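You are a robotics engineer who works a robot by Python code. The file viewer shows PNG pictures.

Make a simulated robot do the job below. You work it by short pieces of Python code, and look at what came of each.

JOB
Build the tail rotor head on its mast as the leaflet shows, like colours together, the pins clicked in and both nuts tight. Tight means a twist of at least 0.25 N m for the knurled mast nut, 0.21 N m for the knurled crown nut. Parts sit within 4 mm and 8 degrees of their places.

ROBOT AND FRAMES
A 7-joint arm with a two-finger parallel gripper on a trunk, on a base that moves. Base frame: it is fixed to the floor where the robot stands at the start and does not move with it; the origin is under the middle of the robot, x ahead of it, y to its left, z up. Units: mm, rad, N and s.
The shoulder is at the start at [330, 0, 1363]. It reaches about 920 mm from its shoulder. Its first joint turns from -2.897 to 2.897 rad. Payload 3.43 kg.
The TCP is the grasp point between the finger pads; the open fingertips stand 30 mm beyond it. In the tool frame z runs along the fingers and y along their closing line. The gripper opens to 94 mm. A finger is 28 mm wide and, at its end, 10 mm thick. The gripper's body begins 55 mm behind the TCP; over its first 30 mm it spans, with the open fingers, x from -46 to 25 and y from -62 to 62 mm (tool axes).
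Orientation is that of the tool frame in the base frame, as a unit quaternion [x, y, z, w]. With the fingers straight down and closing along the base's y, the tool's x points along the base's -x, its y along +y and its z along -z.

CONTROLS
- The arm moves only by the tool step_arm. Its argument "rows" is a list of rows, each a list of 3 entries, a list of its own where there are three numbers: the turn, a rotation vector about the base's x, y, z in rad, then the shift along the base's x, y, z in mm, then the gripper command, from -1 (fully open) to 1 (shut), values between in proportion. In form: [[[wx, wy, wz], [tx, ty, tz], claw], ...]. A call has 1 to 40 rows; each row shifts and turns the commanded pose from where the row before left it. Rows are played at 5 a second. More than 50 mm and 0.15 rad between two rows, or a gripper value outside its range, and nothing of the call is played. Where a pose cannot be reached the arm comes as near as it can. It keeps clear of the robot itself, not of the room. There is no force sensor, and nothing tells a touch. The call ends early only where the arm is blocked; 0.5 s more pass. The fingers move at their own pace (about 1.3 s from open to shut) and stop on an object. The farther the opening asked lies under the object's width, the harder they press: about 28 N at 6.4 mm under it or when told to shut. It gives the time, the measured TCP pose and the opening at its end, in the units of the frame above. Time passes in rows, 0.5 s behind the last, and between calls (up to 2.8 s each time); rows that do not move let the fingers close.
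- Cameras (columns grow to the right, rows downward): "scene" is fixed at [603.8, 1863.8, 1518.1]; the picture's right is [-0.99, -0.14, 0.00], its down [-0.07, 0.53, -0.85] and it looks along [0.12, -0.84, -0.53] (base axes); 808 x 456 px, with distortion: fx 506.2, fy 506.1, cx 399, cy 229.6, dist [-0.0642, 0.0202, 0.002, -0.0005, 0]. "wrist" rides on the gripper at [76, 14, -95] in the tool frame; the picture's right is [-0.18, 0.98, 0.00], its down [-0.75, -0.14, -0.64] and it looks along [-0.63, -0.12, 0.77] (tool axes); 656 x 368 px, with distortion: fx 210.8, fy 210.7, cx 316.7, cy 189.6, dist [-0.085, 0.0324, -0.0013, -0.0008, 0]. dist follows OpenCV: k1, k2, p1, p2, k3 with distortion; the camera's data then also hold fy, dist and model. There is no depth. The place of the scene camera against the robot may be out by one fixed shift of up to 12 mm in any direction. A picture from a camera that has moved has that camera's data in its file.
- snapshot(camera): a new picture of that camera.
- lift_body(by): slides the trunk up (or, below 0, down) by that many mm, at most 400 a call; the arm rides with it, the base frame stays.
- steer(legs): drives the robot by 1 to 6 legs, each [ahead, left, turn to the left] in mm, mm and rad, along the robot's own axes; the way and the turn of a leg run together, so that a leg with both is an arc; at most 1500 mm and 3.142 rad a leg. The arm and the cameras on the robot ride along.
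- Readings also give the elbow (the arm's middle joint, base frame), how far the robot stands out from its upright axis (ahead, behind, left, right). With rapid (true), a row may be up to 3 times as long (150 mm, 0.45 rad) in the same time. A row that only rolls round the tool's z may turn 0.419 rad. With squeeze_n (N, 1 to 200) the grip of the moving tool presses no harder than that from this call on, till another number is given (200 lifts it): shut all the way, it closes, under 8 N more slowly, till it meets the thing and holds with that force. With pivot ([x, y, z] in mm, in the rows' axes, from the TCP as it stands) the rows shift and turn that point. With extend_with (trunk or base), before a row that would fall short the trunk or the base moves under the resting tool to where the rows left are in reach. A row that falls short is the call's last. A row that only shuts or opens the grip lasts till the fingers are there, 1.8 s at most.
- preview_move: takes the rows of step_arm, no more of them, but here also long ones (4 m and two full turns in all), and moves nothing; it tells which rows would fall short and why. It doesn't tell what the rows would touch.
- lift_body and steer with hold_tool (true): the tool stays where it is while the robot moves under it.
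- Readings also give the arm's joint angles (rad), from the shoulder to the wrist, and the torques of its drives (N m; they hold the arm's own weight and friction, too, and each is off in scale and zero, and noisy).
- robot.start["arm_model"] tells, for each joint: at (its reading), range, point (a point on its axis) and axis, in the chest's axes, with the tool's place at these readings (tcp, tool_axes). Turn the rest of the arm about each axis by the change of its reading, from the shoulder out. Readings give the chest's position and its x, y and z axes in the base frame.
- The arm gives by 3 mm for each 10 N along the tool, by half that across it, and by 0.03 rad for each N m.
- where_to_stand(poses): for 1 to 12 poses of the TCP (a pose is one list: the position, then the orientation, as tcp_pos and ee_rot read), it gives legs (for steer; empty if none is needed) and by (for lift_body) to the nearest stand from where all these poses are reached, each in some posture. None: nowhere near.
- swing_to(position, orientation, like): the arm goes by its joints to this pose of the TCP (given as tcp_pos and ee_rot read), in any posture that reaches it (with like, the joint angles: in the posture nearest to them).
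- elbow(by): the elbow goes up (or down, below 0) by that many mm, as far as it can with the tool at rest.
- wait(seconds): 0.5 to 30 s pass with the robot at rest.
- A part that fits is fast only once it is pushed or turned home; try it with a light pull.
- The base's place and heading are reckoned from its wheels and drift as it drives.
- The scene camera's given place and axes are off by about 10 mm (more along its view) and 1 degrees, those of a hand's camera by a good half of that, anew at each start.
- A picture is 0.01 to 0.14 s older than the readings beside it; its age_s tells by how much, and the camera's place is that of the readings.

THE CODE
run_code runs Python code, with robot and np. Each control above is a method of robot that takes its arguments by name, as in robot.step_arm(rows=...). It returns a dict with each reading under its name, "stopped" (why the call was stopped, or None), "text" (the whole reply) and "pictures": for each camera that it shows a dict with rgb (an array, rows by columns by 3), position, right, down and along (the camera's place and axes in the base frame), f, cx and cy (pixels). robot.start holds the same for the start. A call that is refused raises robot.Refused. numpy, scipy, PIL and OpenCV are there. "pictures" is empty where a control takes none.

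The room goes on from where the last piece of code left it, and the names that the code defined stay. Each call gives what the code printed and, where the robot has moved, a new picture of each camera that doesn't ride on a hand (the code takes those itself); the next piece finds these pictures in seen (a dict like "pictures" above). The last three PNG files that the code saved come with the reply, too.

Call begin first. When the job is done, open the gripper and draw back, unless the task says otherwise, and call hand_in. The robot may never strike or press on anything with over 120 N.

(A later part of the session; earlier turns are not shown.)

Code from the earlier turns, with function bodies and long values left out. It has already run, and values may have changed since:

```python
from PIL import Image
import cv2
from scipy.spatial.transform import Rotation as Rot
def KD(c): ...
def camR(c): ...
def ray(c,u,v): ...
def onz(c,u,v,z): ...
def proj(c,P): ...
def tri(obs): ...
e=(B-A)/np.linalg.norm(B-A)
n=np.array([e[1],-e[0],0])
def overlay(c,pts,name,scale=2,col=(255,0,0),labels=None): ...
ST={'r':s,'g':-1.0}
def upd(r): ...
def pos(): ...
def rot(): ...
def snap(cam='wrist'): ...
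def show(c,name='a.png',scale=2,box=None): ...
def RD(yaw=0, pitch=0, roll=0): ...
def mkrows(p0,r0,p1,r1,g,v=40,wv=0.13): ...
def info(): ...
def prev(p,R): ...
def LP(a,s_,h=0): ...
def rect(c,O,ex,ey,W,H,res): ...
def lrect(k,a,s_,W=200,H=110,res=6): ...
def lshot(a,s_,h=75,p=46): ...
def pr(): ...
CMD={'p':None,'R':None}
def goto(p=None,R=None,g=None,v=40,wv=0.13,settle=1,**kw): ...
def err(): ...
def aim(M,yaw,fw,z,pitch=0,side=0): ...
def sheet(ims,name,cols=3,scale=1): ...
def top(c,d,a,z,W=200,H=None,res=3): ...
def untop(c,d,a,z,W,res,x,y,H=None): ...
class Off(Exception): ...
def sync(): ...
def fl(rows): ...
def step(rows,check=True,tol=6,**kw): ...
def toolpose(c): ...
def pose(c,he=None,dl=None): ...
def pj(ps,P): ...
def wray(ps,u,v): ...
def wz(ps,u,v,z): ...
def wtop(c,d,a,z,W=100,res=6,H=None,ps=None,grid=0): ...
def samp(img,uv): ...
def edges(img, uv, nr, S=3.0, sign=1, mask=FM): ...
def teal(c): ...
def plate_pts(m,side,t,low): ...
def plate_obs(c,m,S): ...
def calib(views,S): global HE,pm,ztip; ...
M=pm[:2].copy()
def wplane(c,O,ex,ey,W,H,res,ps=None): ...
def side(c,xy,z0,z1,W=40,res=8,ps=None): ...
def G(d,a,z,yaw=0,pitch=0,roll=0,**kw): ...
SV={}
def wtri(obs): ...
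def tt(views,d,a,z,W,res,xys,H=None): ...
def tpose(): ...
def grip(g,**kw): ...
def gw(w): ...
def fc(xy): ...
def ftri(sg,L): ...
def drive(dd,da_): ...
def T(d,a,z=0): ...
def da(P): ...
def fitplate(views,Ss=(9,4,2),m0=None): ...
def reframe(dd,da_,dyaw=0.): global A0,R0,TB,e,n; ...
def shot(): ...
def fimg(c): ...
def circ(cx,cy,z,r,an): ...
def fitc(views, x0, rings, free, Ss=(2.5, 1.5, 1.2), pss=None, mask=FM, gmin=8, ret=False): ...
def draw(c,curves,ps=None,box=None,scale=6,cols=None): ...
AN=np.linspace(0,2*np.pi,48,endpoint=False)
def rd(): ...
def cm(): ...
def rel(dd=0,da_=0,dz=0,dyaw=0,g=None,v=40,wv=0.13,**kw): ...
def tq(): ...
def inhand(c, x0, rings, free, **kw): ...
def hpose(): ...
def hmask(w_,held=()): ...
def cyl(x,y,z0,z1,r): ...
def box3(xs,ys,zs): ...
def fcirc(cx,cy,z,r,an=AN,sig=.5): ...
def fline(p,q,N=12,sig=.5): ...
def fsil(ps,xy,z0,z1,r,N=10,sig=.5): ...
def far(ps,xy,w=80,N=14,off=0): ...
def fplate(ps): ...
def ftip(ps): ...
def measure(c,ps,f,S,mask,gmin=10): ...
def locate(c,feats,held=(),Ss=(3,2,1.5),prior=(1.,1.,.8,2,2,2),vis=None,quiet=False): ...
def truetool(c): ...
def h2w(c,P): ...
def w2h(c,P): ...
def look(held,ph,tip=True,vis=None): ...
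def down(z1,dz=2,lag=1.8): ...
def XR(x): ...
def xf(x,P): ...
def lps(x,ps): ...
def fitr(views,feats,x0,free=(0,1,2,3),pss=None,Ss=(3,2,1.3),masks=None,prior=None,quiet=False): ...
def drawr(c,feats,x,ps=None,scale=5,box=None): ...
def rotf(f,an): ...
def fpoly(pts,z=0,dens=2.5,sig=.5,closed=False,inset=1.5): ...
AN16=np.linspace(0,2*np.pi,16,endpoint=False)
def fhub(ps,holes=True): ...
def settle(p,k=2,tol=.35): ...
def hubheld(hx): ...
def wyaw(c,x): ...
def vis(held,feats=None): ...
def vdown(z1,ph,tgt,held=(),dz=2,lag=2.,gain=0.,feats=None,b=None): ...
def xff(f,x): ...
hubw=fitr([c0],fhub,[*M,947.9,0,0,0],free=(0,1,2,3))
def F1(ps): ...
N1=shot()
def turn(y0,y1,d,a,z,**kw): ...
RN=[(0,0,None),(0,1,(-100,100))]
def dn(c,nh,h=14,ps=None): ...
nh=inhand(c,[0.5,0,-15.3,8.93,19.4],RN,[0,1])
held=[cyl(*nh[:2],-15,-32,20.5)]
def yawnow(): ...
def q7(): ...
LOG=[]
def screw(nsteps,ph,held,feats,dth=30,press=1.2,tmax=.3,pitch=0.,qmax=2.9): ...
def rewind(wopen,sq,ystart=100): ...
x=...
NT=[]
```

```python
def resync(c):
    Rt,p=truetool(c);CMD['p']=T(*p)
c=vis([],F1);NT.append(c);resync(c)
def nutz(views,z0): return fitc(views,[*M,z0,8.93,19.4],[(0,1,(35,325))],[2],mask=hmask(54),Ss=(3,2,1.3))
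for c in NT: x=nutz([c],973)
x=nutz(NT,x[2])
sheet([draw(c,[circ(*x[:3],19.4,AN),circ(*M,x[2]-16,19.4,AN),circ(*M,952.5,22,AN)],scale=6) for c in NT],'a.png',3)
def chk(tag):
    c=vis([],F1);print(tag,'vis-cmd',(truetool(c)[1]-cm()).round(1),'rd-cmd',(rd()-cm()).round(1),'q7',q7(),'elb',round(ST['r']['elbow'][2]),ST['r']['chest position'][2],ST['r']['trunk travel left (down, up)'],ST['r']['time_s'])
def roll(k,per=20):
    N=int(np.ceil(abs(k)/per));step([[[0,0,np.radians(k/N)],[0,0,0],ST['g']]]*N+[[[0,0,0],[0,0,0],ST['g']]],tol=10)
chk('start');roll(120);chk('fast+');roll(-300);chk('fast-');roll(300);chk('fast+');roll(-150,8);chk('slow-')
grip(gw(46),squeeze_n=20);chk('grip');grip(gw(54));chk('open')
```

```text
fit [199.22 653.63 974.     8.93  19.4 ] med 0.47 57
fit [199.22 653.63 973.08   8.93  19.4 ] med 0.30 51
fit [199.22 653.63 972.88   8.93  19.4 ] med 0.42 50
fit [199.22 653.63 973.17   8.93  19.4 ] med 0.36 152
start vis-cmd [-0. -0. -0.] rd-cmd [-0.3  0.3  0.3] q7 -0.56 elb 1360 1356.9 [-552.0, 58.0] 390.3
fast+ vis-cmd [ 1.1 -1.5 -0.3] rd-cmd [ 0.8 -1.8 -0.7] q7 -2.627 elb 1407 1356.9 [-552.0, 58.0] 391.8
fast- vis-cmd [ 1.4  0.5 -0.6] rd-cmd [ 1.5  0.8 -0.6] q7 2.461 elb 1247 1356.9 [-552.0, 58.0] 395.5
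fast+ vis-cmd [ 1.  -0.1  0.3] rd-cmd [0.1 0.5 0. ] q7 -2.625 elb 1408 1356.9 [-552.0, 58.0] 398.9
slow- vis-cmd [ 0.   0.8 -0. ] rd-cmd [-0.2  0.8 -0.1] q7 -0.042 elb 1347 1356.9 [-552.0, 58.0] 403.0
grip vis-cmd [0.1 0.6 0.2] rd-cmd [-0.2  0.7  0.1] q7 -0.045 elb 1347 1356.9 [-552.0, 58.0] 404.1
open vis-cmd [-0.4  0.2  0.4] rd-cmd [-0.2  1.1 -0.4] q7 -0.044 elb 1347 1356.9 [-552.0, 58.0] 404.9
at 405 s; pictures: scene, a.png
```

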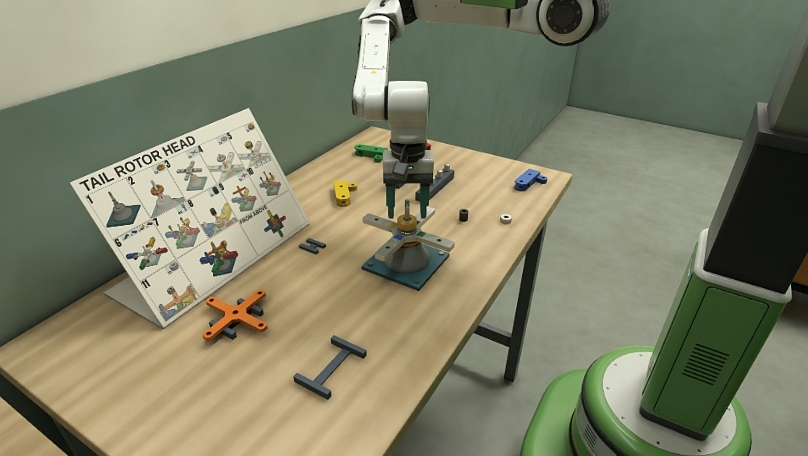

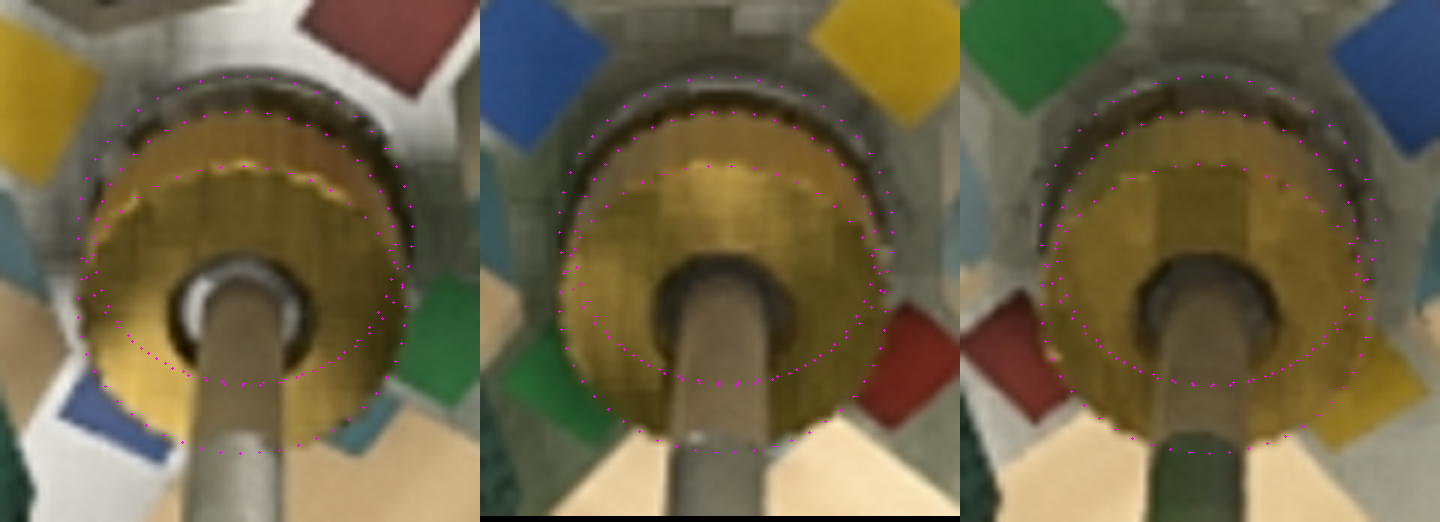

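```python
def fl(rows):
    out=[];cs=np.zeros(3);cr=np.zeros(3)
    for r in rows:
        cs=cs+r[1];q=np.round(cs,1);cs=cs-q;cr=cr+r[0];w_=np.round(cr,3);cr=cr-w_
        out.append([[float(x) for x in w_],[float(x) for x in q],float(r[2])])
    return out
def level(yaw=None): return RD(yawnow() if yaw is None else yaw)
def windback(): roll((q7()+2.75)*57.3)
def stroke(ztop,hh,held,feats,nutfit,sq=20,dth=50,pitch=2.,tmax=.3,wopen=52,maxn=9,press=.3):
    # fingers open; ztop: nut top; hh: nut top below the TCP
    windback();goto(T(*(M+OFF[:2]),ztop+hh+OFF[2]),level());c=vis([],feats);p=truetool(c)[1];print('pre',(p-[*M,0]).round(2))
    w0=grip(1,squeeze_n=sq);c=vis(held,feats);z0=truetool(c)[1][2];print('grip',w0,z0.round(2),(truetool(c)[1]-cm()).round(1));rel(dz=z0-cm()[2]-press,settle=0);y0=0;res='end'
    for i in range(maxn):
        if q7()+np.radians(dth)>2.95: break
        rel(dz=-pitch*dth/360,dyaw=-dth,wv=.14);y0+=dth
        c=vis(held,feats);Rt,p=truetool(c);lagy=np.degrees((rot()*CMD['R'].inv()).as_rotvec()[2]);LOG.append(c)
        print('turn',y0,'dz %.2f'%(p[2]-z0),'vis-cmd',(p-cm()).round(1),'lag %.2f'%lagy,tq(),ST['r']['width'])
        if abs(tq()[6])>tmax: res='torque';break
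    return res
OFF=np.array([-.4,-.1,0])
def measnut(z0):
    c=vis([],F1);return fitc([c],[*M,z0,8.93,19.4],[(0,1,(35,325))],[2],mask=hmask(c['w']),Ss=(2,1.3))[2]
zt=973.2
for k in range(2):
    r_=stroke(zt,17,held,F1,None);print(r_)
    if r_!='end':break
    grip(gw(52));zt=measnut(zt-1.7)
show(LOG[-1],'b.png')
```

```text
pre [  1.3   -1.19 990.36]
grip 38.7 990.59 [ 1.1 -1.4  0.4]
turn 50 dz 0.05 vis-cmd [-0.3 -1.   0.7] lag 0.18 [ 1.22 16.12 10.99  1.76  0.25 -0.2   0.08] 38.3
turn 100 dz -0.38 vis-cmd [-0.9 -0.1  0.5] lag 0.06 [ 1.14 15.01  9.54  1.53  0.3   0.08 -0.06] 38.3
turn 150 dz -0.62 vis-cmd [-0.5  0.9  0.6] lag -0.14 [ 2.52 14.39  8.66  2.7   0.5   0.72 -0.03] 38.3
turn 200 dz -0.92 vis-cmd [0.4 1.4 0.6] lag -0.06 [ 1.97 14.31  9.58  4.28  1.11  0.83  0.06] 38.3
turn 250 dz -1.04 vis-cmd [1.4 0.9 0.8] lag 0.12 [ 0.91 12.5   8.88  4.85  1.26  0.38  0.06] 38.3
turn 300 dz -1.22 vis-cmd [1.7 0.  0.9] lag -0.18 [ 0.26 11.48  9.49  6.13  1.37 -0.41  0.07] 38.3
end
fit [199.22 653.63 971.36   8.93  19.4 ] med 0.34 50
pre [  0.79  -0.06 988.33]
grip 39.7 988.16 [ 0.8  0.2 -0.2]
turn 50 dz 0.10 vis-cmd [ 0.6 -0.1  0.7] lag -0.33 [ 1.41 13.63  9.07  4.2   1.48  0.33  0.05] 39.7
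turn 100 dz -0.41 vis-cmd [ 0.3 -0.1  0.5] lag 0.34 [ 1.15 15.15 10.21  2.98  0.88  0.17  0.16] 39.7
turn 150 dz -0.64 vis-cmd [0.2 0.1 0.5] lag -0.06 [ 1.5  15.1  10.42  3.48  0.82  0.1   0.02] 39.7
turn 200 dz -0.80 vis-cmd [0.3 0.5 0.7] lag -0.04 [ 1.38 14.01 11.65  2.34  0.14 -0.36  0.07] 39.7
turn 250 dz -1.15 vis-cmd [0.6 0.6 0.6] lag 0.11 [ 2.33 14.39 11.14  3.33  0.23  0.16 -0.04] 39.7
turn 300 dz -1.19 vis-cmd [0.8 0.3 0.9] lag 0.21 [ 2.49 12.67  9.3   4.48  0.6   0.17  0.1 ] 39.7
end
fit [199.22 653.63 970.3    8.93  19.4 ] med 0.43 37
at 438 s; pictures: scene, b.png
```

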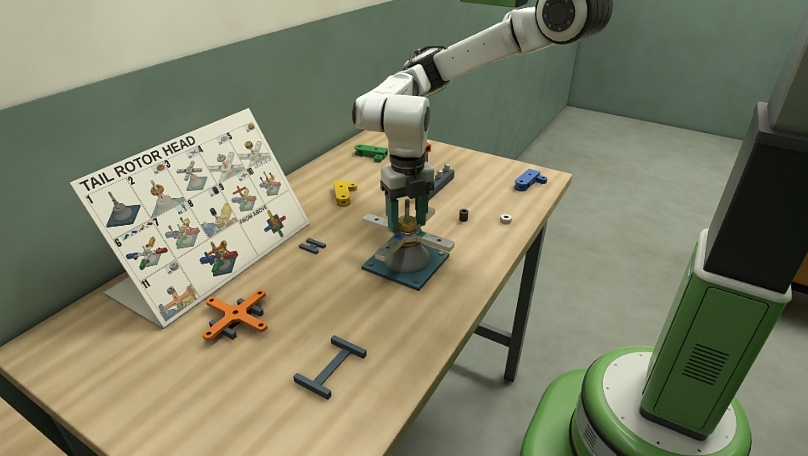

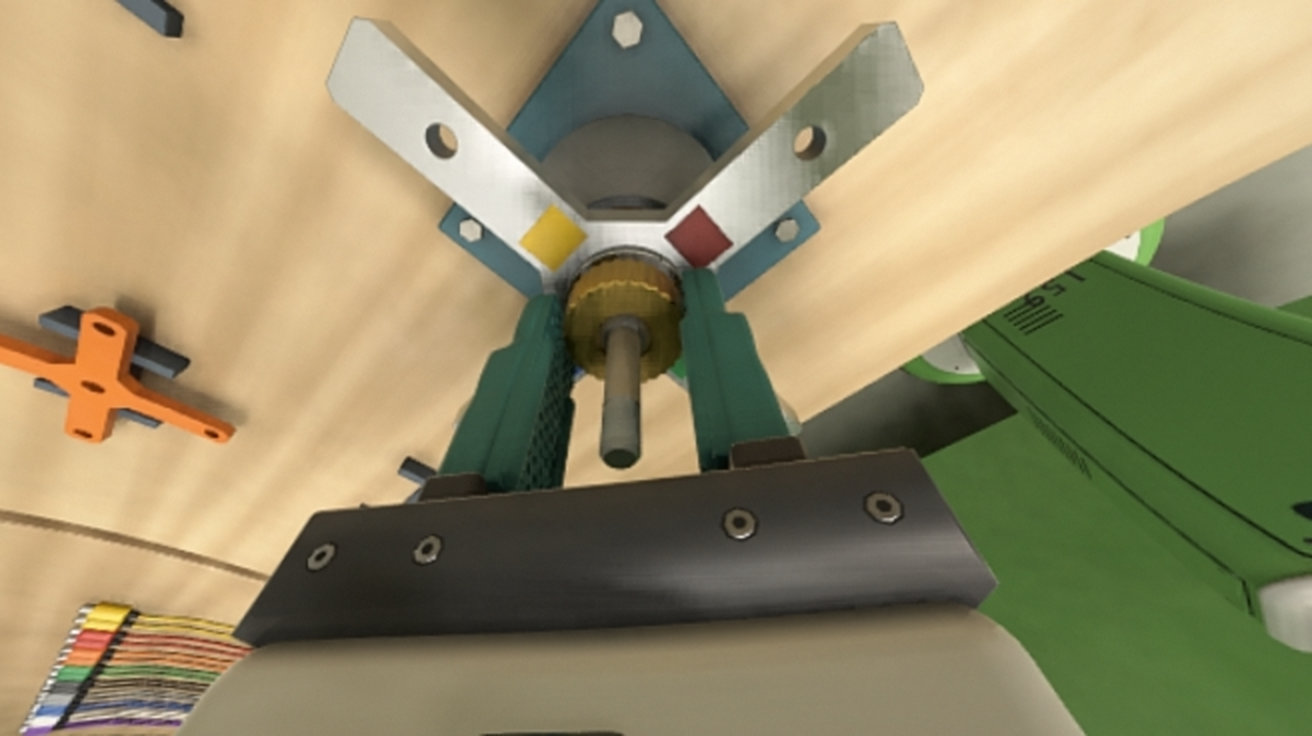

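```python
OFF=np.array([-.8,-.1,0])
for k in range(2):
    r_=stroke(zt,17,held,F1,None,sq=10,dth=25,pitch=1.5,tmax=.22,maxn=14,press=.1);print(r_)
    if r_!='end':break
    grip(gw(52));zt=measnut(zt-1.3)
show(LOG[-1],'b.png')
```

```text
pre [  0.08  -0.98 987.15]
grip 39.6 986.98 [ 1.2  0.3 -0.3]
turn 25 dz -0.04 vis-cmd [1.3 3.4 0.2] lag 0.17 [ 1.16 15.    8.87  3.    1.54  0.2   0.  ] 39.6
turn 50 dz 0.07 vis-cmd [ 1.  -0.1  0.4] lag -0.00 [-0.28 13.36  9.59  4.74  1.68 -0.24  0.12] 39.6
turn 75 dz -0.34 vis-cmd [ 1.  -0.2  0.1] lag 0.19 [ 1.33 15.4  10.52  2.59  1.17  0.4   0.06] 39.6
turn 100 dz -0.55 vis-cmd [ 0.6 -0.2 -0.1] lag -0.15 [ 0.88 14.66 11.19  2.04  0.66 -0.39 -0.02] 39.6
turn 125 dz -0.64 vis-cmd [ 0.4 -0.  -0. ] lag -0.18 [ 0.3  13.72 11.15  3.14  1.01 -0.45  0.1 ] 39.6
turn 150 dz -0.85 vis-cmd [ 0.5  0.2 -0.2] lag -0.07 [ 1.47 14.27 10.24  3.2   0.84  0.08  0.02] 39.6
turn 175 dz -1.04 vis-cmd [ 0.4  0.4 -0.2] lag -0.13 [ 0.53 13.57 11.3   3.13  0.78 -0.43 -0.05] 39.6
turn 200 dz -1.10 vis-cmd [ 0.7  0.6 -0.2] lag 0.15 [ 0.94 14.25 11.26  4.45  1.05  0.23  0.1 ] 39.6
turn 225 dz -1.24 vis-cmd [ 0.9  0.7 -0.2] lag 0.18 [ 0.76 13.51 10.42  4.71  0.89  0.18 -0.01] 39.6
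turn 250 dz -1.33 vis-cmd [ 1.2  0.6 -0.2] lag 0.12 [ 1.77 13.44 10.25  4.01  0.75  0.32  0.05] 39.6
turn 275 dz -1.36 vis-cmd [ 1.3  0.4 -0.2] lag 0.12 [ 1.76 13.24 10.42  4.68  0.63  0.11  0.1 ] 39.6
turn 300 dz -1.40 vis-cmd [ 1.3  0.2 -0.1] lag 0.23 [ 1.7  12.37 10.16  4.81  0.86  0.34  0.01] 39.6
turn 325 dz -1.51 vis-cmd [ 1.3 -0.1 -0.1] lag -0.25 [ 1.96 12.39 10.8   5.34  0.22  0.09  0.07] 39.6
end
fit [199.22 653.63 969.45   8.93  19.4 ] med 0.43 47
pre [  0.42  -0.58 986.69]
grip 39.3 986.59 [ 1.1 -0.7  0.1]
turn 25 dz 0.26 vis-cmd [ 0.8 -0.6  0.5] lag -0.15 [ 1.87 15.53  9.53  2.1   0.7   0.17  0.01] 39.3
turn 50 dz -0.11 vis-cmd [ 0.5 -0.5  0.2] lag -0.41 [ 1.05 14.75  9.84  3.54  1.22  0.31  0.06] 39.3
turn 75 dz -0.26 vis-cmd [ 0.6 -0.3  0.2] lag -0.25 [ 1.05 14.85 10.41  2.92  0.87  0.08 -0.07] 38.9
turn 100 dz -0.76 vis-cmd [ 0.6 -0.1 -0.2] lag 0.22 [ 1.73 14.95 10.14  3.15  1.11  0.08  0.27] 39.2
torque
at 470 s; pictures: scene, b.png
```

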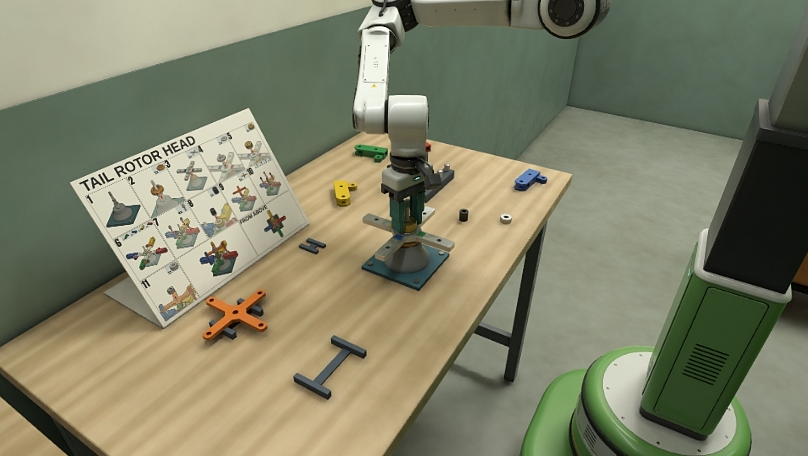

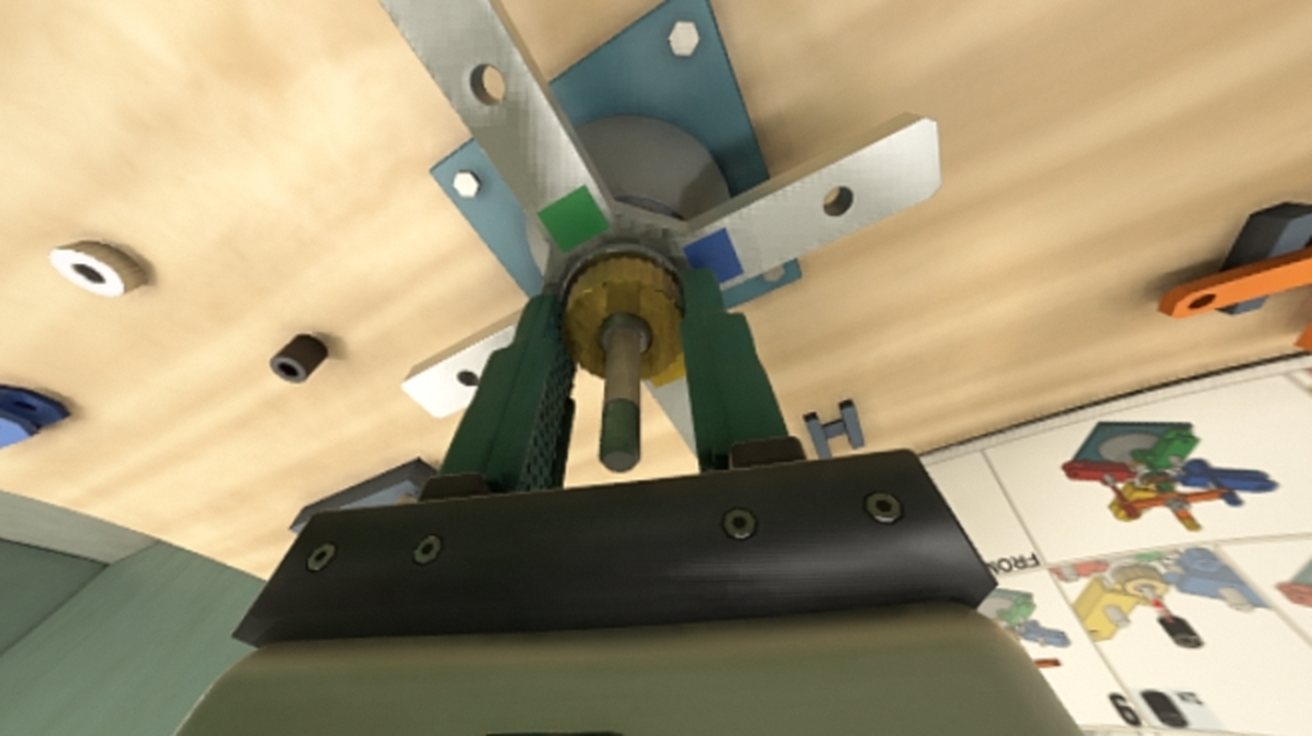

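```python
def tavg(k=6):
    v=[tq()]
    for i in range(k-1): step([[[0,0,0],[0,0,0],ST['g']]],check=False);v.append(tq())
    return np.mean(v,0)
print(tavg().round(2))
for i in range(8):
    rel(dyaw=-5);t=tavg();print(i,'t7 %.3f'%t[6],'lag %.2f'%np.degrees((rot()*CMD['R'].inv()).as_rotvec()[2]),ST['r']['width'])
    if t[6]>.5:break
```

```text
[ 1.23 14.94 10.08  2.84  0.89  0.12  0.19]
0 t7 0.087 lag -0.20 39.4
1 t7 0.072 lag 0.12 39.5
2 t7 0.140 lag -0.28 39.9
3 t7 0.037 lag -0.27 39.5
4 t7 0.017 lag 0.04 38.4
5 t7 0.162 lag 0.00 38.9
6 t7 0.167 lag -0.10 39.3
7 t7 0.165 lag 0.00 39.9
at 488 s; pictures: scene
```

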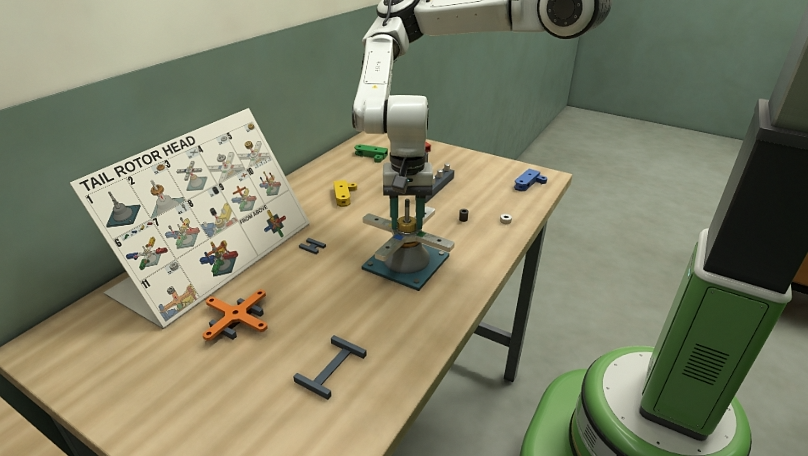

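```python
grip(gw(52));t0=tavg(8);print('zero',t0[6]);print(measnut(968.8));ca=shot()
print(grip(1,squeeze_n=200));print('gripped',tavg()[6])
for i in range(14):
    rel(dyaw=-3);t=tavg();c=vis(held,F1);Rt,p=truetool(c);x=Rt.apply([-1,0,0])
    print(i,'t7 %.3f'%t[6],'lag %.2f'%((np.degrees(np.arctan2(x[1],x[0]))-yawnow()+180)%360-180),ST['r']['width'],p[2].round(2))
    if t[6]-t0[6]>.42:break
sheet([ca['rgb'][110:210,255:370],c['rgb'][110:210,255:370]],'a.png',2,7)
```

```text
zero -0.005
fit [199.22 653.63 969.48   8.93  19.4 ] med 0.51 43
969.4776505646588
39.3
gripped 0.02
0 t7 0.208 lag 0.30 39.3 985.81
1 t7 0.247 lag 0.39 39.3 985.64
2 t7 0.195 lag 0.20 39.3 985.66
3 t7 0.203 lag 0.42 39.3 985.62
4 t7 0.115 lag 0.31 39.2 985.75
5 t7 0.103 lag 0.29 38.9 985.7
6 t7 -0.035 lag 0.11 38.9 985.73
7 t7 0.007 lag 0.07 38.4 985.81
8 t7 0.290 lag 0.39 38.4 985.82
9 t7 0.348 lag 0.71 38.4 985.88
10 t7 0.292 lag 0.66 38.4 985.69
11 t7 0.392 lag 0.67 38.4 985.88
12 t7 0.350 lag 0.67 38.4 985.81
13 t7 0.412 lag 0.99 38.4 985.89
at 522 s; pictures: scene, a.png
```

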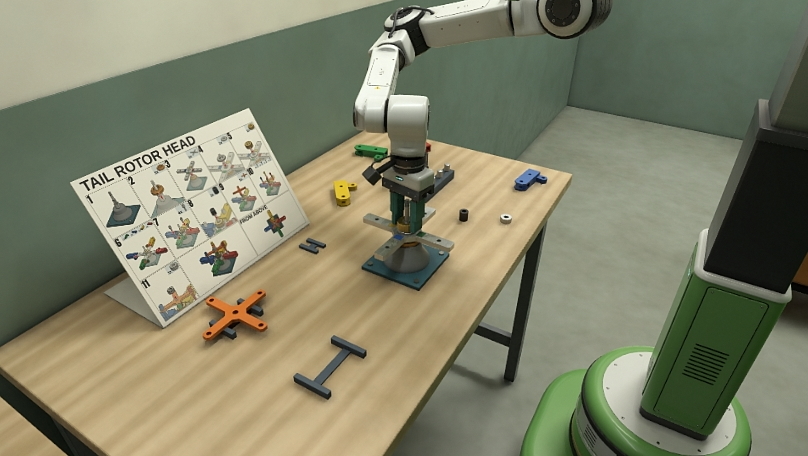

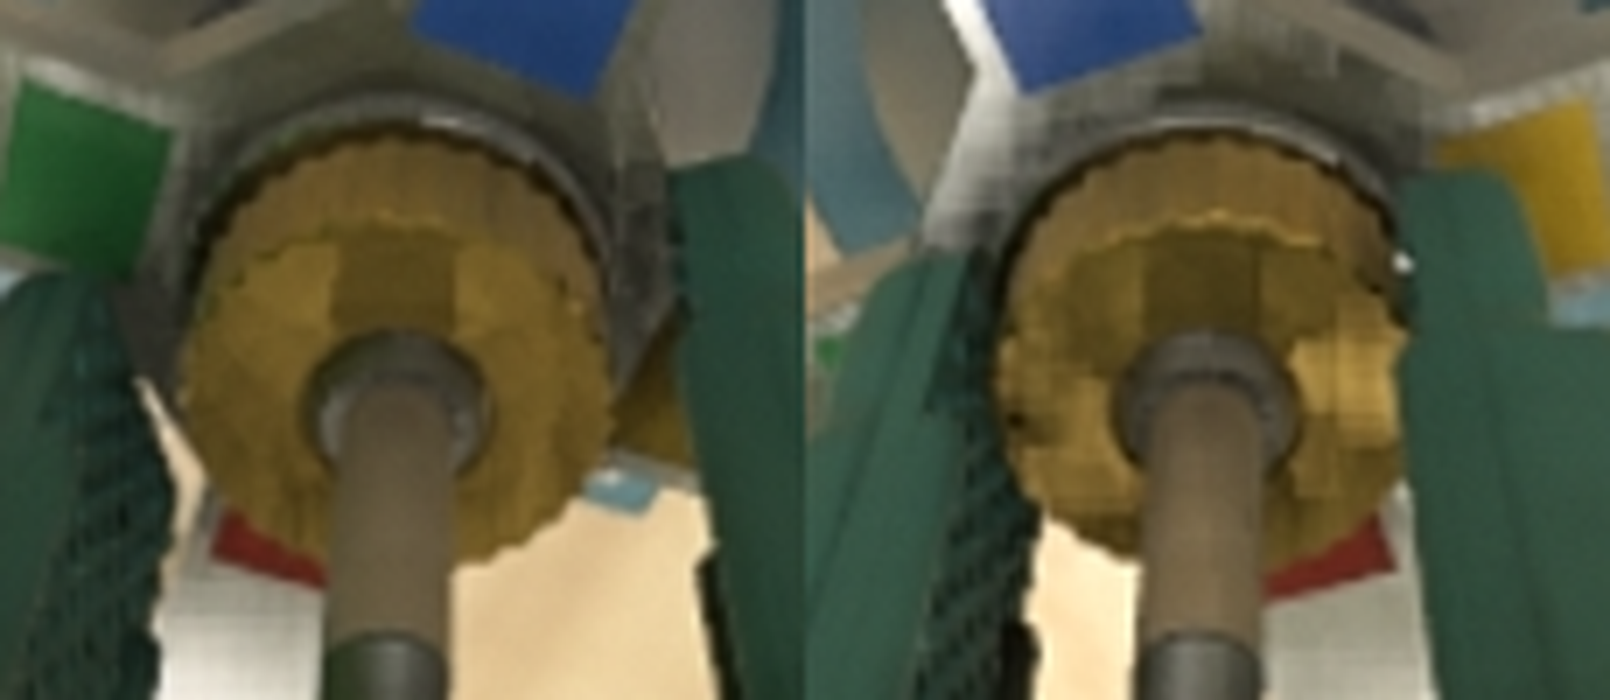

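```python
grip(gw(56));rel(dz=75,v=15)
HW=[]
for yaw in (-135,-45,45):
    G(M[0],M[1],1062,yaw,wv=.145) if yaw!=45 else G(M[0],M[1],1062,yaw,wv=.145)
    c=vis([]);HW.append(c);fitr([c],fhub,hubw,free=range(6))
hubw=fitr(HW,fhub,hubw,free=range(6))
x=fitc(HW,[*M,969,8.93,19.4],[(0,1,(35,325))],[2],mask=hmask(56),Ss=(2,1.3))
sheet([side(c,M,915,1025,60,6) for c in HW],'a.png',3)
print(np.mean([truetool(c)[1]-c['cmd'] for c in HW],0))
```

```text
fit [198.67 653.75 947.3 ] [-1.2  -0.61  0.6 ] med 0.32 n 214
fit [198.91 653.59 947.92] [-0.99 -0.26  0.1 ] med 0.23 n 213
fit [199.12 653.98 947.58] [-0.95  0.51 -0.51] med 0.23 n 225
fit [198.92 653.8  948.15] [-1.01 -0.07 -0.1 ] med 0.28 n 622
fit [199.22 653.63 969.28   8.93  19.4 ] med 0.40 152
[ 0.904  0.315 -0.418]
at 531 s; pictures: scene, a.png
```

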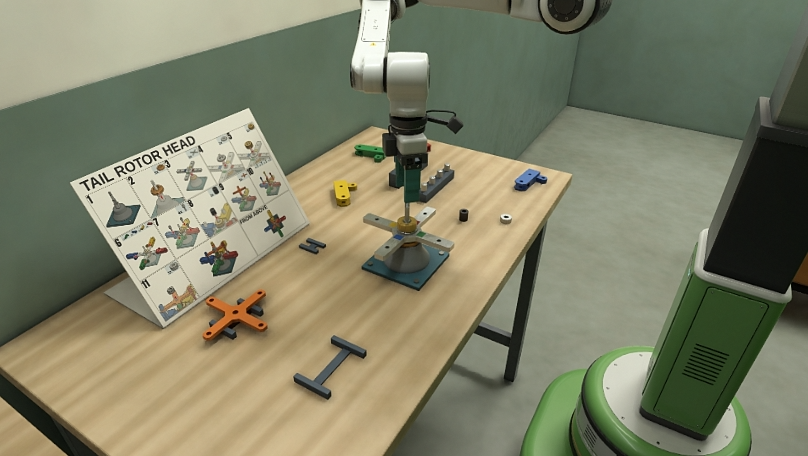

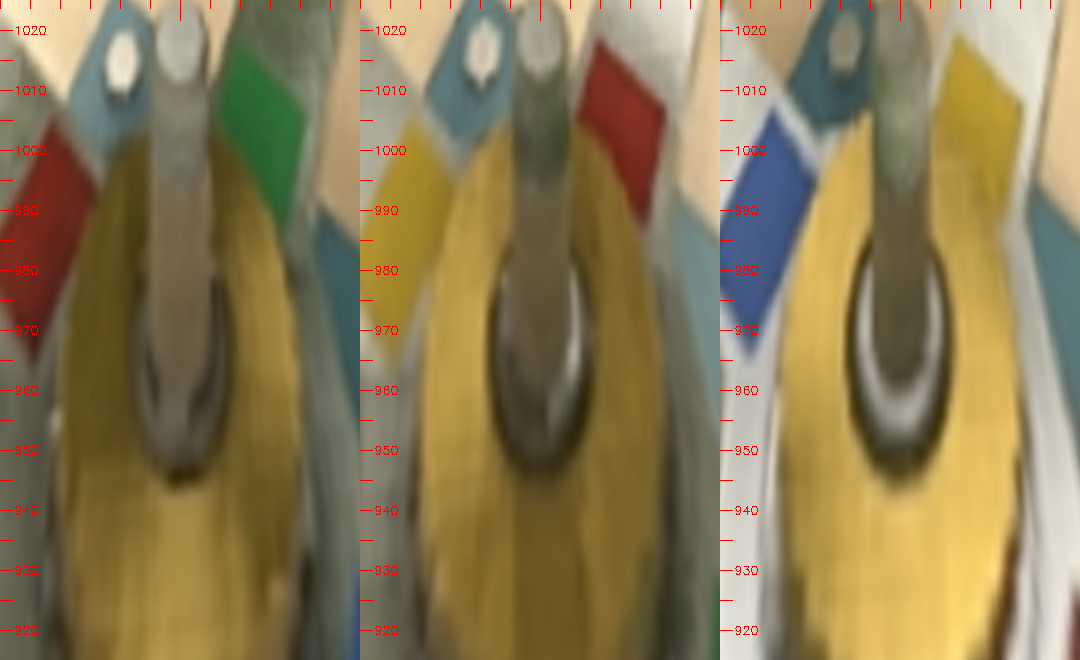

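```python
CMD['p']=CMD['p']+n*.7+e*.1-np.array([0,0,.2])
hubw[4:]=0
bx=np.array([96.34,147.27,884.0,np.arctan2(201.08-147.27,102.02-96.34),0,0])
def ptop(c,x,x0,x1,y0,y1,z=0,res=10,ps=None,grid=10):
    l=lps(x,ps or pose(c));im=wplane(c,[x0,y1,z],np.array([1.,0,0]),np.array([0,-1.,0]),x1-x0,y1-y0,res,l)
    for gx in range(int(np.ceil(x0/grid))*grid,int(x1),grid):
        for gy in range(int(np.ceil(y0/grid))*grid,int(y1),grid):
            cv2.circle(im,(int((gx-x0)*res),int((y1-gy)*res)),2 if gx or gy else 4,(255,0,0),-1)
    return im
sheet([ptop(SV['b1'],bx,-45,80,-25,50),ptop(SV['b2'],bx,-45,80,-25,50)],'a.png',1)
Image.fromarray(ptop(SV['b1'],bx,-45,80,-25,50,-8.3)).save('b.png')
```

```text
at 531 s; pictures: a.png, b.png
```

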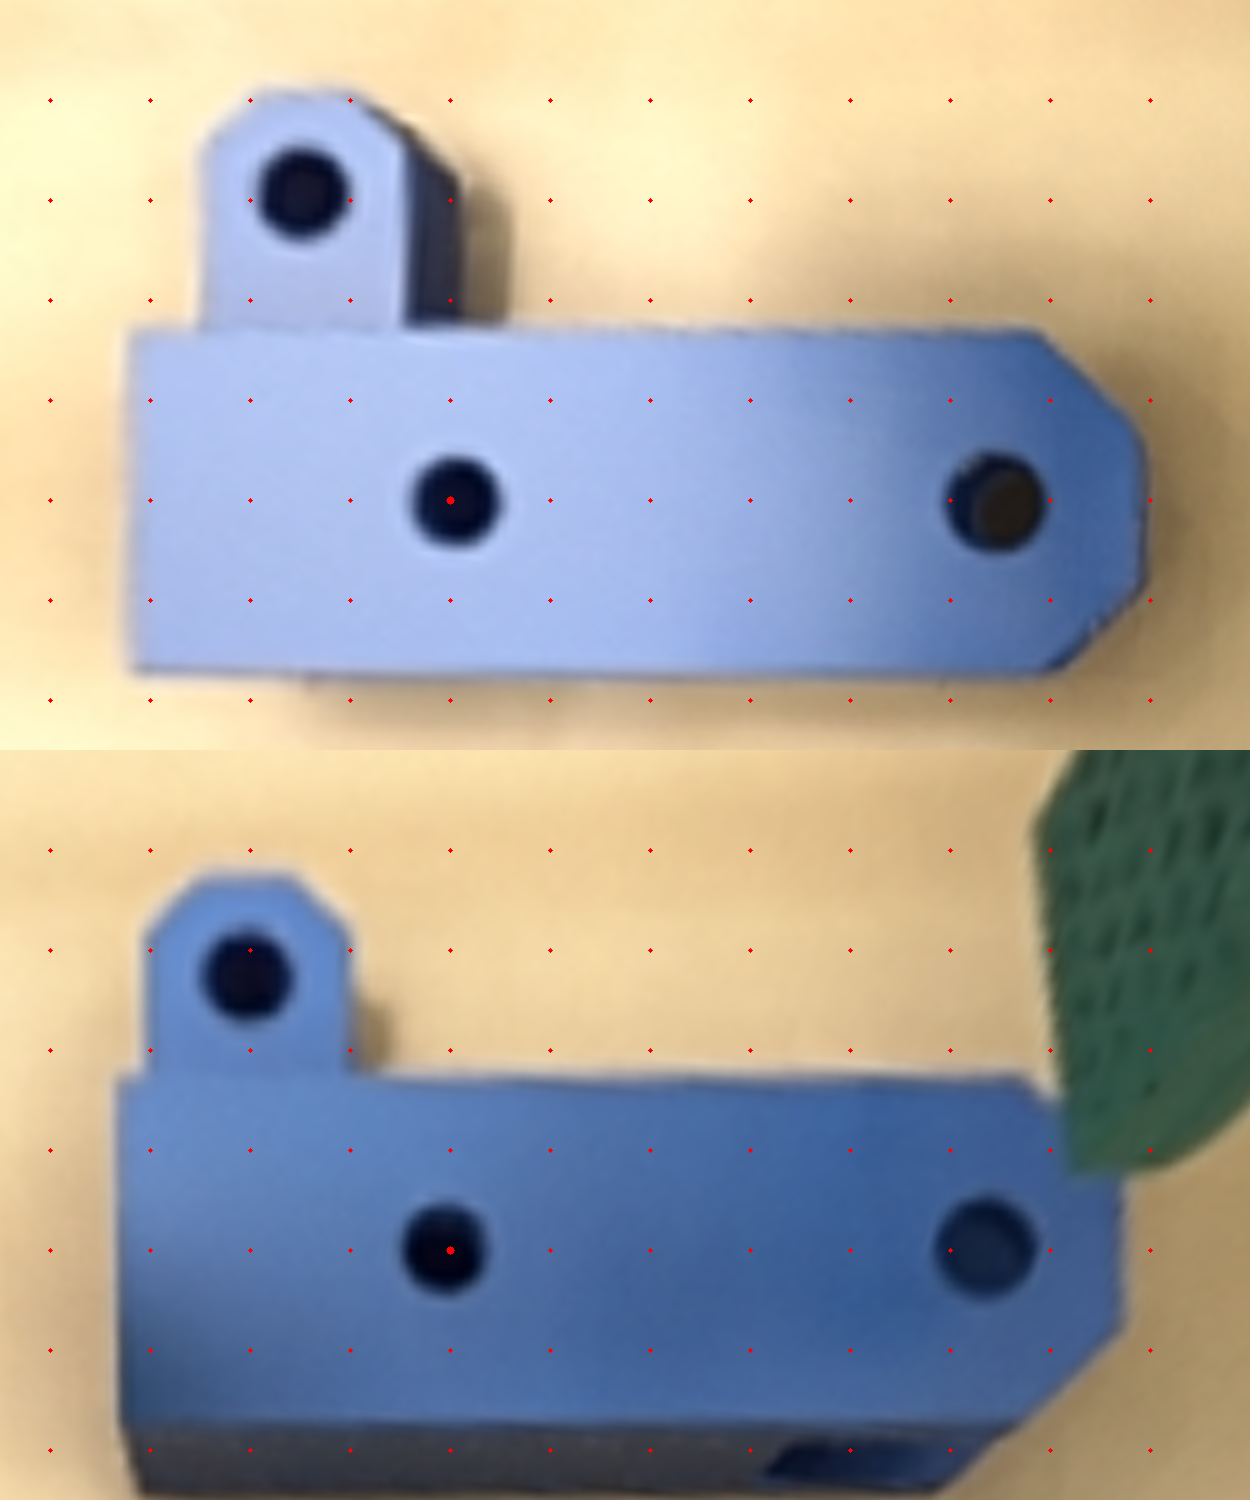

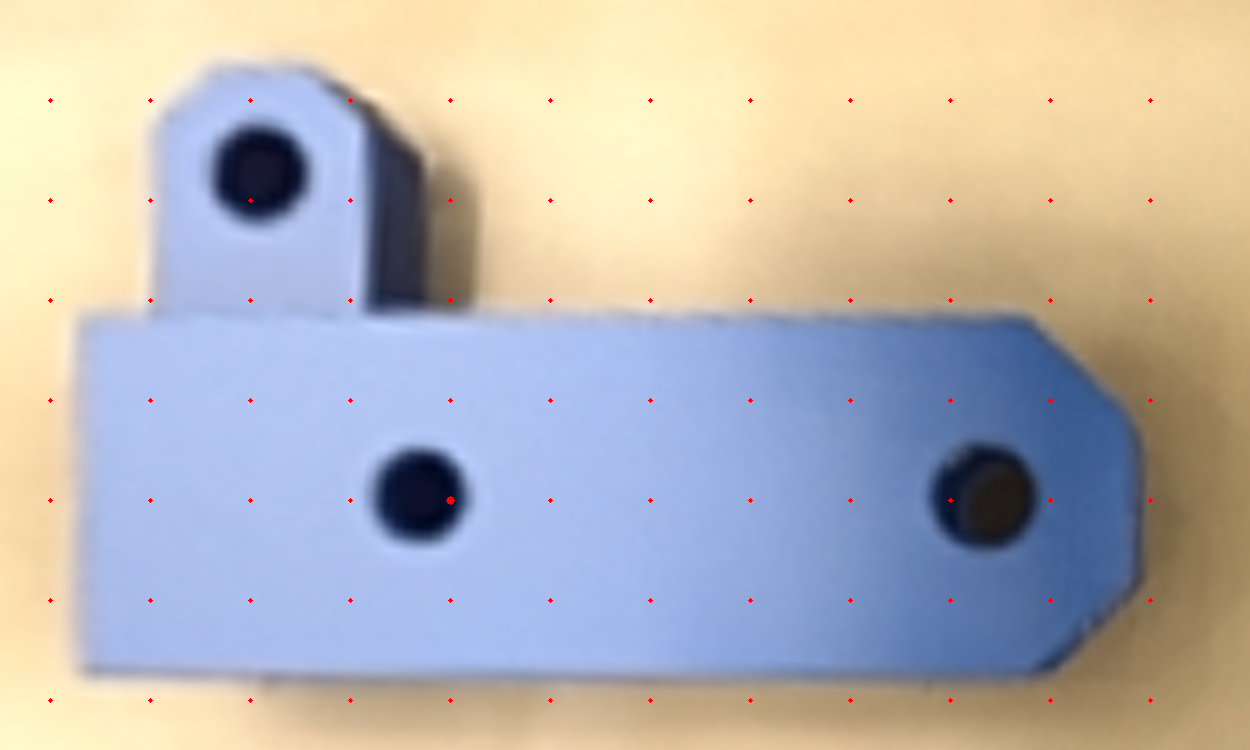

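```python
def fgrip(ps,horn=True):
    o=fpoly([(-32.6,-17.2),(57.7,-17.2),(68,-7.5),(68,7.5),(57.7,17.2),(-32.6,17.2)],closed=True,dens=3,sig=.6)
    o+=[fcirc(0,0,0,4.5,AN16,.3),fcirc(54,0,0,5.1,AN16,.3)]
    if horn: o+=[fcirc(-19.6,32.8,-8,4.8,AN16,.4)]+fpoly([(-30.3,22),(-30.3,37.5),(-24.5,43.7),(-14.5,43.7),(-8.7,37.5),(-8.7,22)],z=-8,sig=.8)
    return o
def g0(c,pin,tip,z=884):
    ps=pose(c);a=wz(ps,*pin,z);b=wz(ps,*tip,z);print(a,np.linalg.norm(b-a));return np.array([*a,np.arctan2(*(b-a)[1::-1]),0,0])
GR={}
GR['green']=g0(N1,(69.3,170.3),(112.7,199.8));GR['yellow']=g0(N1,(238,81),(268.3,20.5))
GR['red']=g0(SV['l2'],((821-525)/.8,155/.8),((845-525)/.8,160/.8));GR['blue']=bx.copy()
for k in GR: print(k,GR[k][:3],np.degrees(GR[k][3]))
def gpose(x,xl=10,zup=0):  # tool pose for gripping, camera on the outer (tip) side
    P=xf(x,[xl,0,0]);return P[0],P[1],x[2]+zup,np.degrees(x[3])+180
d_,a_,_,yw=gpose(GR['green']);yw=(yw+270)%360-270;print(d_,a_,yw)
G(400,450,1080,0,g=gw(60));G(d_,a_,1040,-90);G(d_,a_,975,-90,v=25);c1=shot();info()
G(d_,a_,975,yw,wv=.145);c2=shot();info()
for c in (c1,c2): GR['green']=fitr([c],fgrip,GR['green'],Ss=(5,3,2,1.3))
GR['green']=fitr([c1,c2],fgrip,GR['green'])
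sheet([drawr(c,fgrip,GR['green'],scale=5) for c in (c1,c2)],'a.png',2)
```

```text
[553.643 234.697 884.   ] 53.391530034828776
[501.312 481.368 884.   ] 54.28581630017683
[473.622 126.107 884.   ] 46.619944593285354
green [553.643 234.697 884.   ] 12.645120068003296
yellow [501.312 481.368 884.   ] 131.98935198167456
red [473.622 126.107 884.   ] -24.816681463414433
blue [ 96.34 147.27 884.  ] 83.97436648906279
563.4005713686548 236.88607876045728 -167.35487993199672
t 538.3 tcp [562.1 238.4 975.7] yaw -90.1 z [-0.001  0.003 -1.   ] w 60.3 q [0.805, 1.489, -2.053, 1.052, -1.389, 1.114, -1.346] elb [ 278.  143. 1317.]
t 540.6 tcp [562.5 236.6 974.5] yaw -167.7 z [-0.003 -0.003 -1.   ] w 60.3 q [0.789, 1.515, -2.11, 1.051, -1.335, 1.082, 0.003] elb [ 278.  147. 1328.]
fit [552.7  234.39 885.12] [11.54  0.    0.  ] med 0.14 n 149
fit [552.71 234.47 884.01] [11.58  0.    0.  ] med 0.19 n 152
fit [552.82 234.33 884.74] [11.59  0.    0.  ] med 0.22 n 303
at 541 s; pictures: scene, a.png
```

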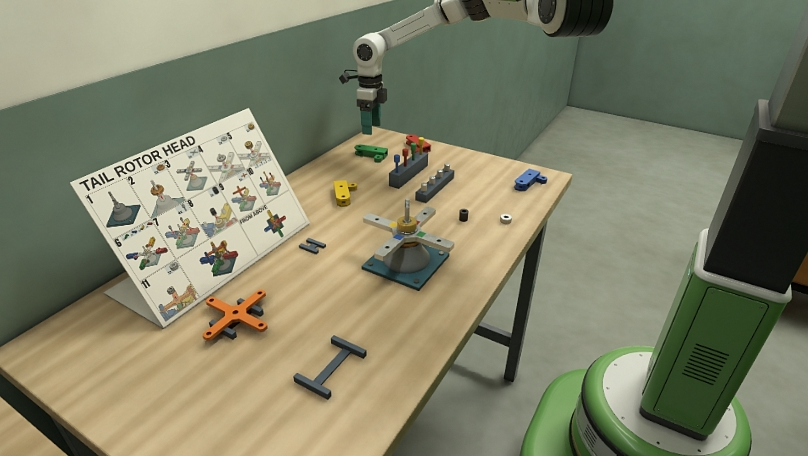

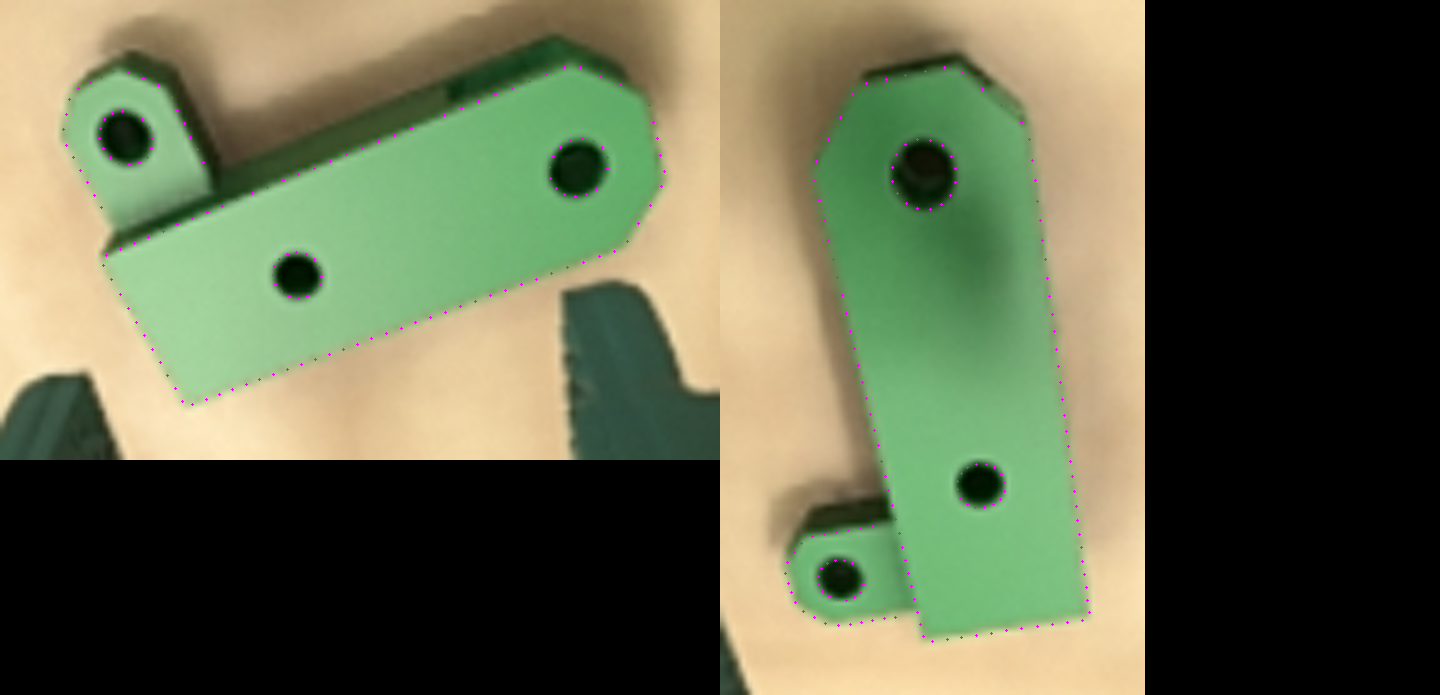

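```python
def pickgrip(col,yw0):
    x=GR[col];d_,a_,_,yw=gpose(x,11.5);yw=yw0+(yw-yw0+180)%360-180
    G(d_,a_,925,yw,v=15,g=gw(52));c=shot();x=fitr([c],fgrip,x);d_,a_,_,y2=gpose(x,11.5);yw=yw+(y2-yw+180)%360-180
    G(d_,a_,894.5,yw,v=8);c=shot();h=fitr([c],fgrip,[11.5,0,-10.5,np.pi],pss=[hpose()],Ss=(5,3,2,1.3));print('read',rd())
    if abs(h[1])>1.2 or abs(h[0]-11.5)>2.5:
        v=Rot.from_rotvec([0,0,np.radians(yw)]).apply([h[0]-11.5,h[1],0]);rel(v[0],v[1],0)
    print(grip(1,squeeze_n=200));zr=rd()[2];cg=shot();h0=fitr([cg],fgrip,h,free=range(6),pss=[hpose()],Ss=(4,2,1.3));print('z by reading',884-zr)
    rel(dz=8,v=4);rel(dz=60,v=20);c=shot();h=fitr([c],fgrip,h0,free=range(6),pss=[hpose()]);print(ST['r']['width'])
    Image.fromarray(drawr(c,fgrip,h,hpose(),scale=5)).save('a.png')
    return h,yw
gh,yw=pickgrip('green',-168)
```

```text
fit [552.01 234.8  883.53] [11.57  0.    0.  ] med 0.21 n 127
fit [ 11.48   2.21 -10.77] [180.45   0.     0.  ] med 0.35 n 119
read [562.51  236.284 894.9  ]
35.1
fit [10.92  0.5  -9.3 ] [179.98  -0.09   1.15] med 0.17 n 69
z by reading -9.799999999999955
fit [11.    0.53 -9.37] [180.06  -0.42   0.82] med 0.18 n 66
35.1
at 546 s; pictures: scene, a.png
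```

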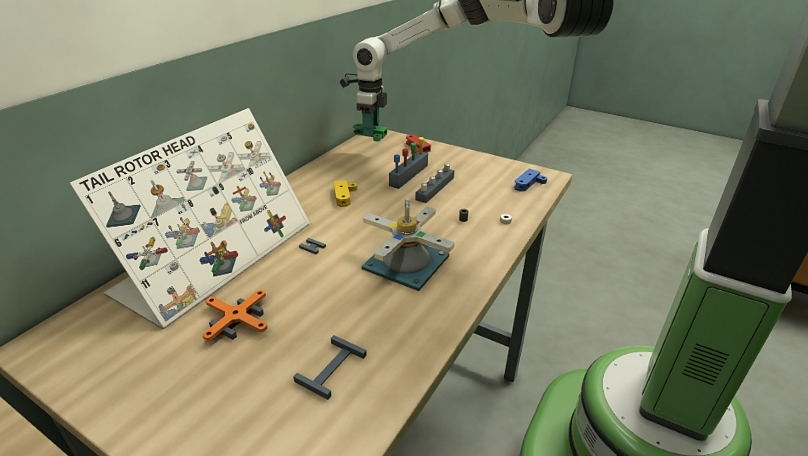

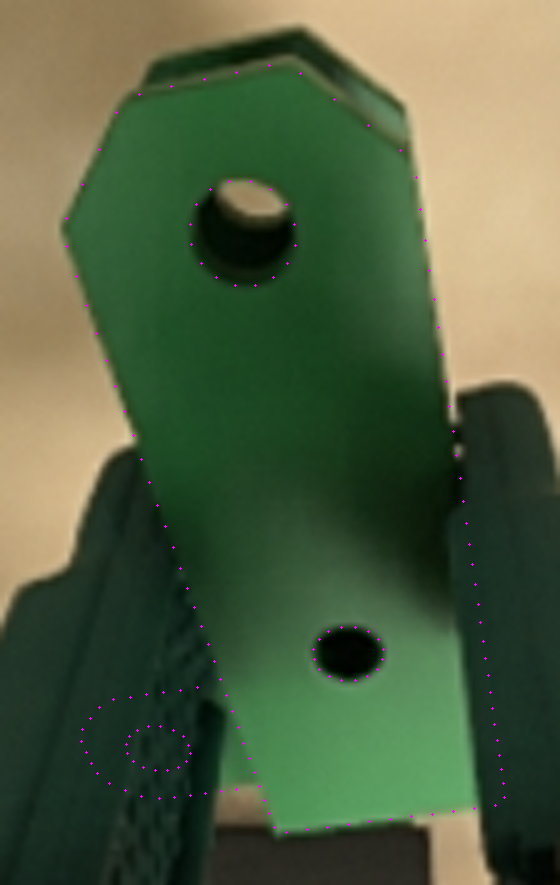

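```python
def fixh(c,h,z):
    return fitr([c],fgrip,[h[0],h[1],z,h[3],0,0],free=(0,1,3),pss=[hpose()],Ss=(2,1.3))
gh=fixh(shot(),gh,-9.8)
ARM=dict(yellow=0,blue=90,green=180,red=270)
def armx(col,r=75):  # pose of the grip on that arm with its pin hole at radius r
    an=hubw[3]+np.radians(ARM[col]);return np.array([hubw[0]+r*np.cos(an),hubw[1]+r*np.sin(an),hubw[2]+4.9,an,0,0])
def toolfor(x,h,yw0):
    yw=np.degrees(x[3]-h[3]);yw=yw0+(yw-yw0+180)%360-180
    p=x[:3]-Rot.from_rotvec([0,0,np.radians(yw)]).apply(h[:3]);return p,yw
def gripheld(h): return [xf(h,box3((-33,68),(-17.5,17.5),(0,-22))),xf(h,box3((-31,-8),(17,44),(-8,-22)))]
p,yw=toolfor(armx('green',144),gh,0);print(p,yw)
G(560,240,1065,-168,v=25);G(350,480,1065,-60,v=30,wv=.145);G(330,800,1065,0,v=30);G(60,820,1050,yw,v=30);G(p[0]-10,p[1],1000,yw,v=25);info()
c=vis(gripheld(gh),F1);print(c['dl'],truetool(c)[1]-cm());show(c,'b.png')
G(*p,yw,v=8);c=vis(gripheld(gh),F1);print(c['dl'],truetool(c)[1]-cm());show(c,'a.png');info()
```

```text
fit [11.32  0.44 -9.8 ] [180.22   0.     0.  ] med 0.23 n 66
[ 43.615 656.121 962.854] -1.224047555568177
t 558.7 tcp [ 32.5 657.5 997. ] yaw -1.1 z [ 0.002  0.    -1.   ] w 35.1 q [-0.421, 1.517, -2.093, 2.236, -1.955, 1.206, -0.377] elb [ 325.  568. 1336.]
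[ 0.002 -0.854  0.357 -0.375 -0.183 -0.434] [-0.685  0.939 -2.452]
[0. 0. 0. 0. 0. 0.] [ 0.207  1.118 -1.898]
t 560.0 tcp [ 43.8 656.7 962.3] yaw -1.1 z [ 0.002  0.002 -1.   ] w 35.1 q [-0.407, 1.466, -2.164, 2.173, -2.023, 1.161, -0.414] elb [ 322.  562. 1314.]
at 560 s; pictures: scene, b.png, a.png
```

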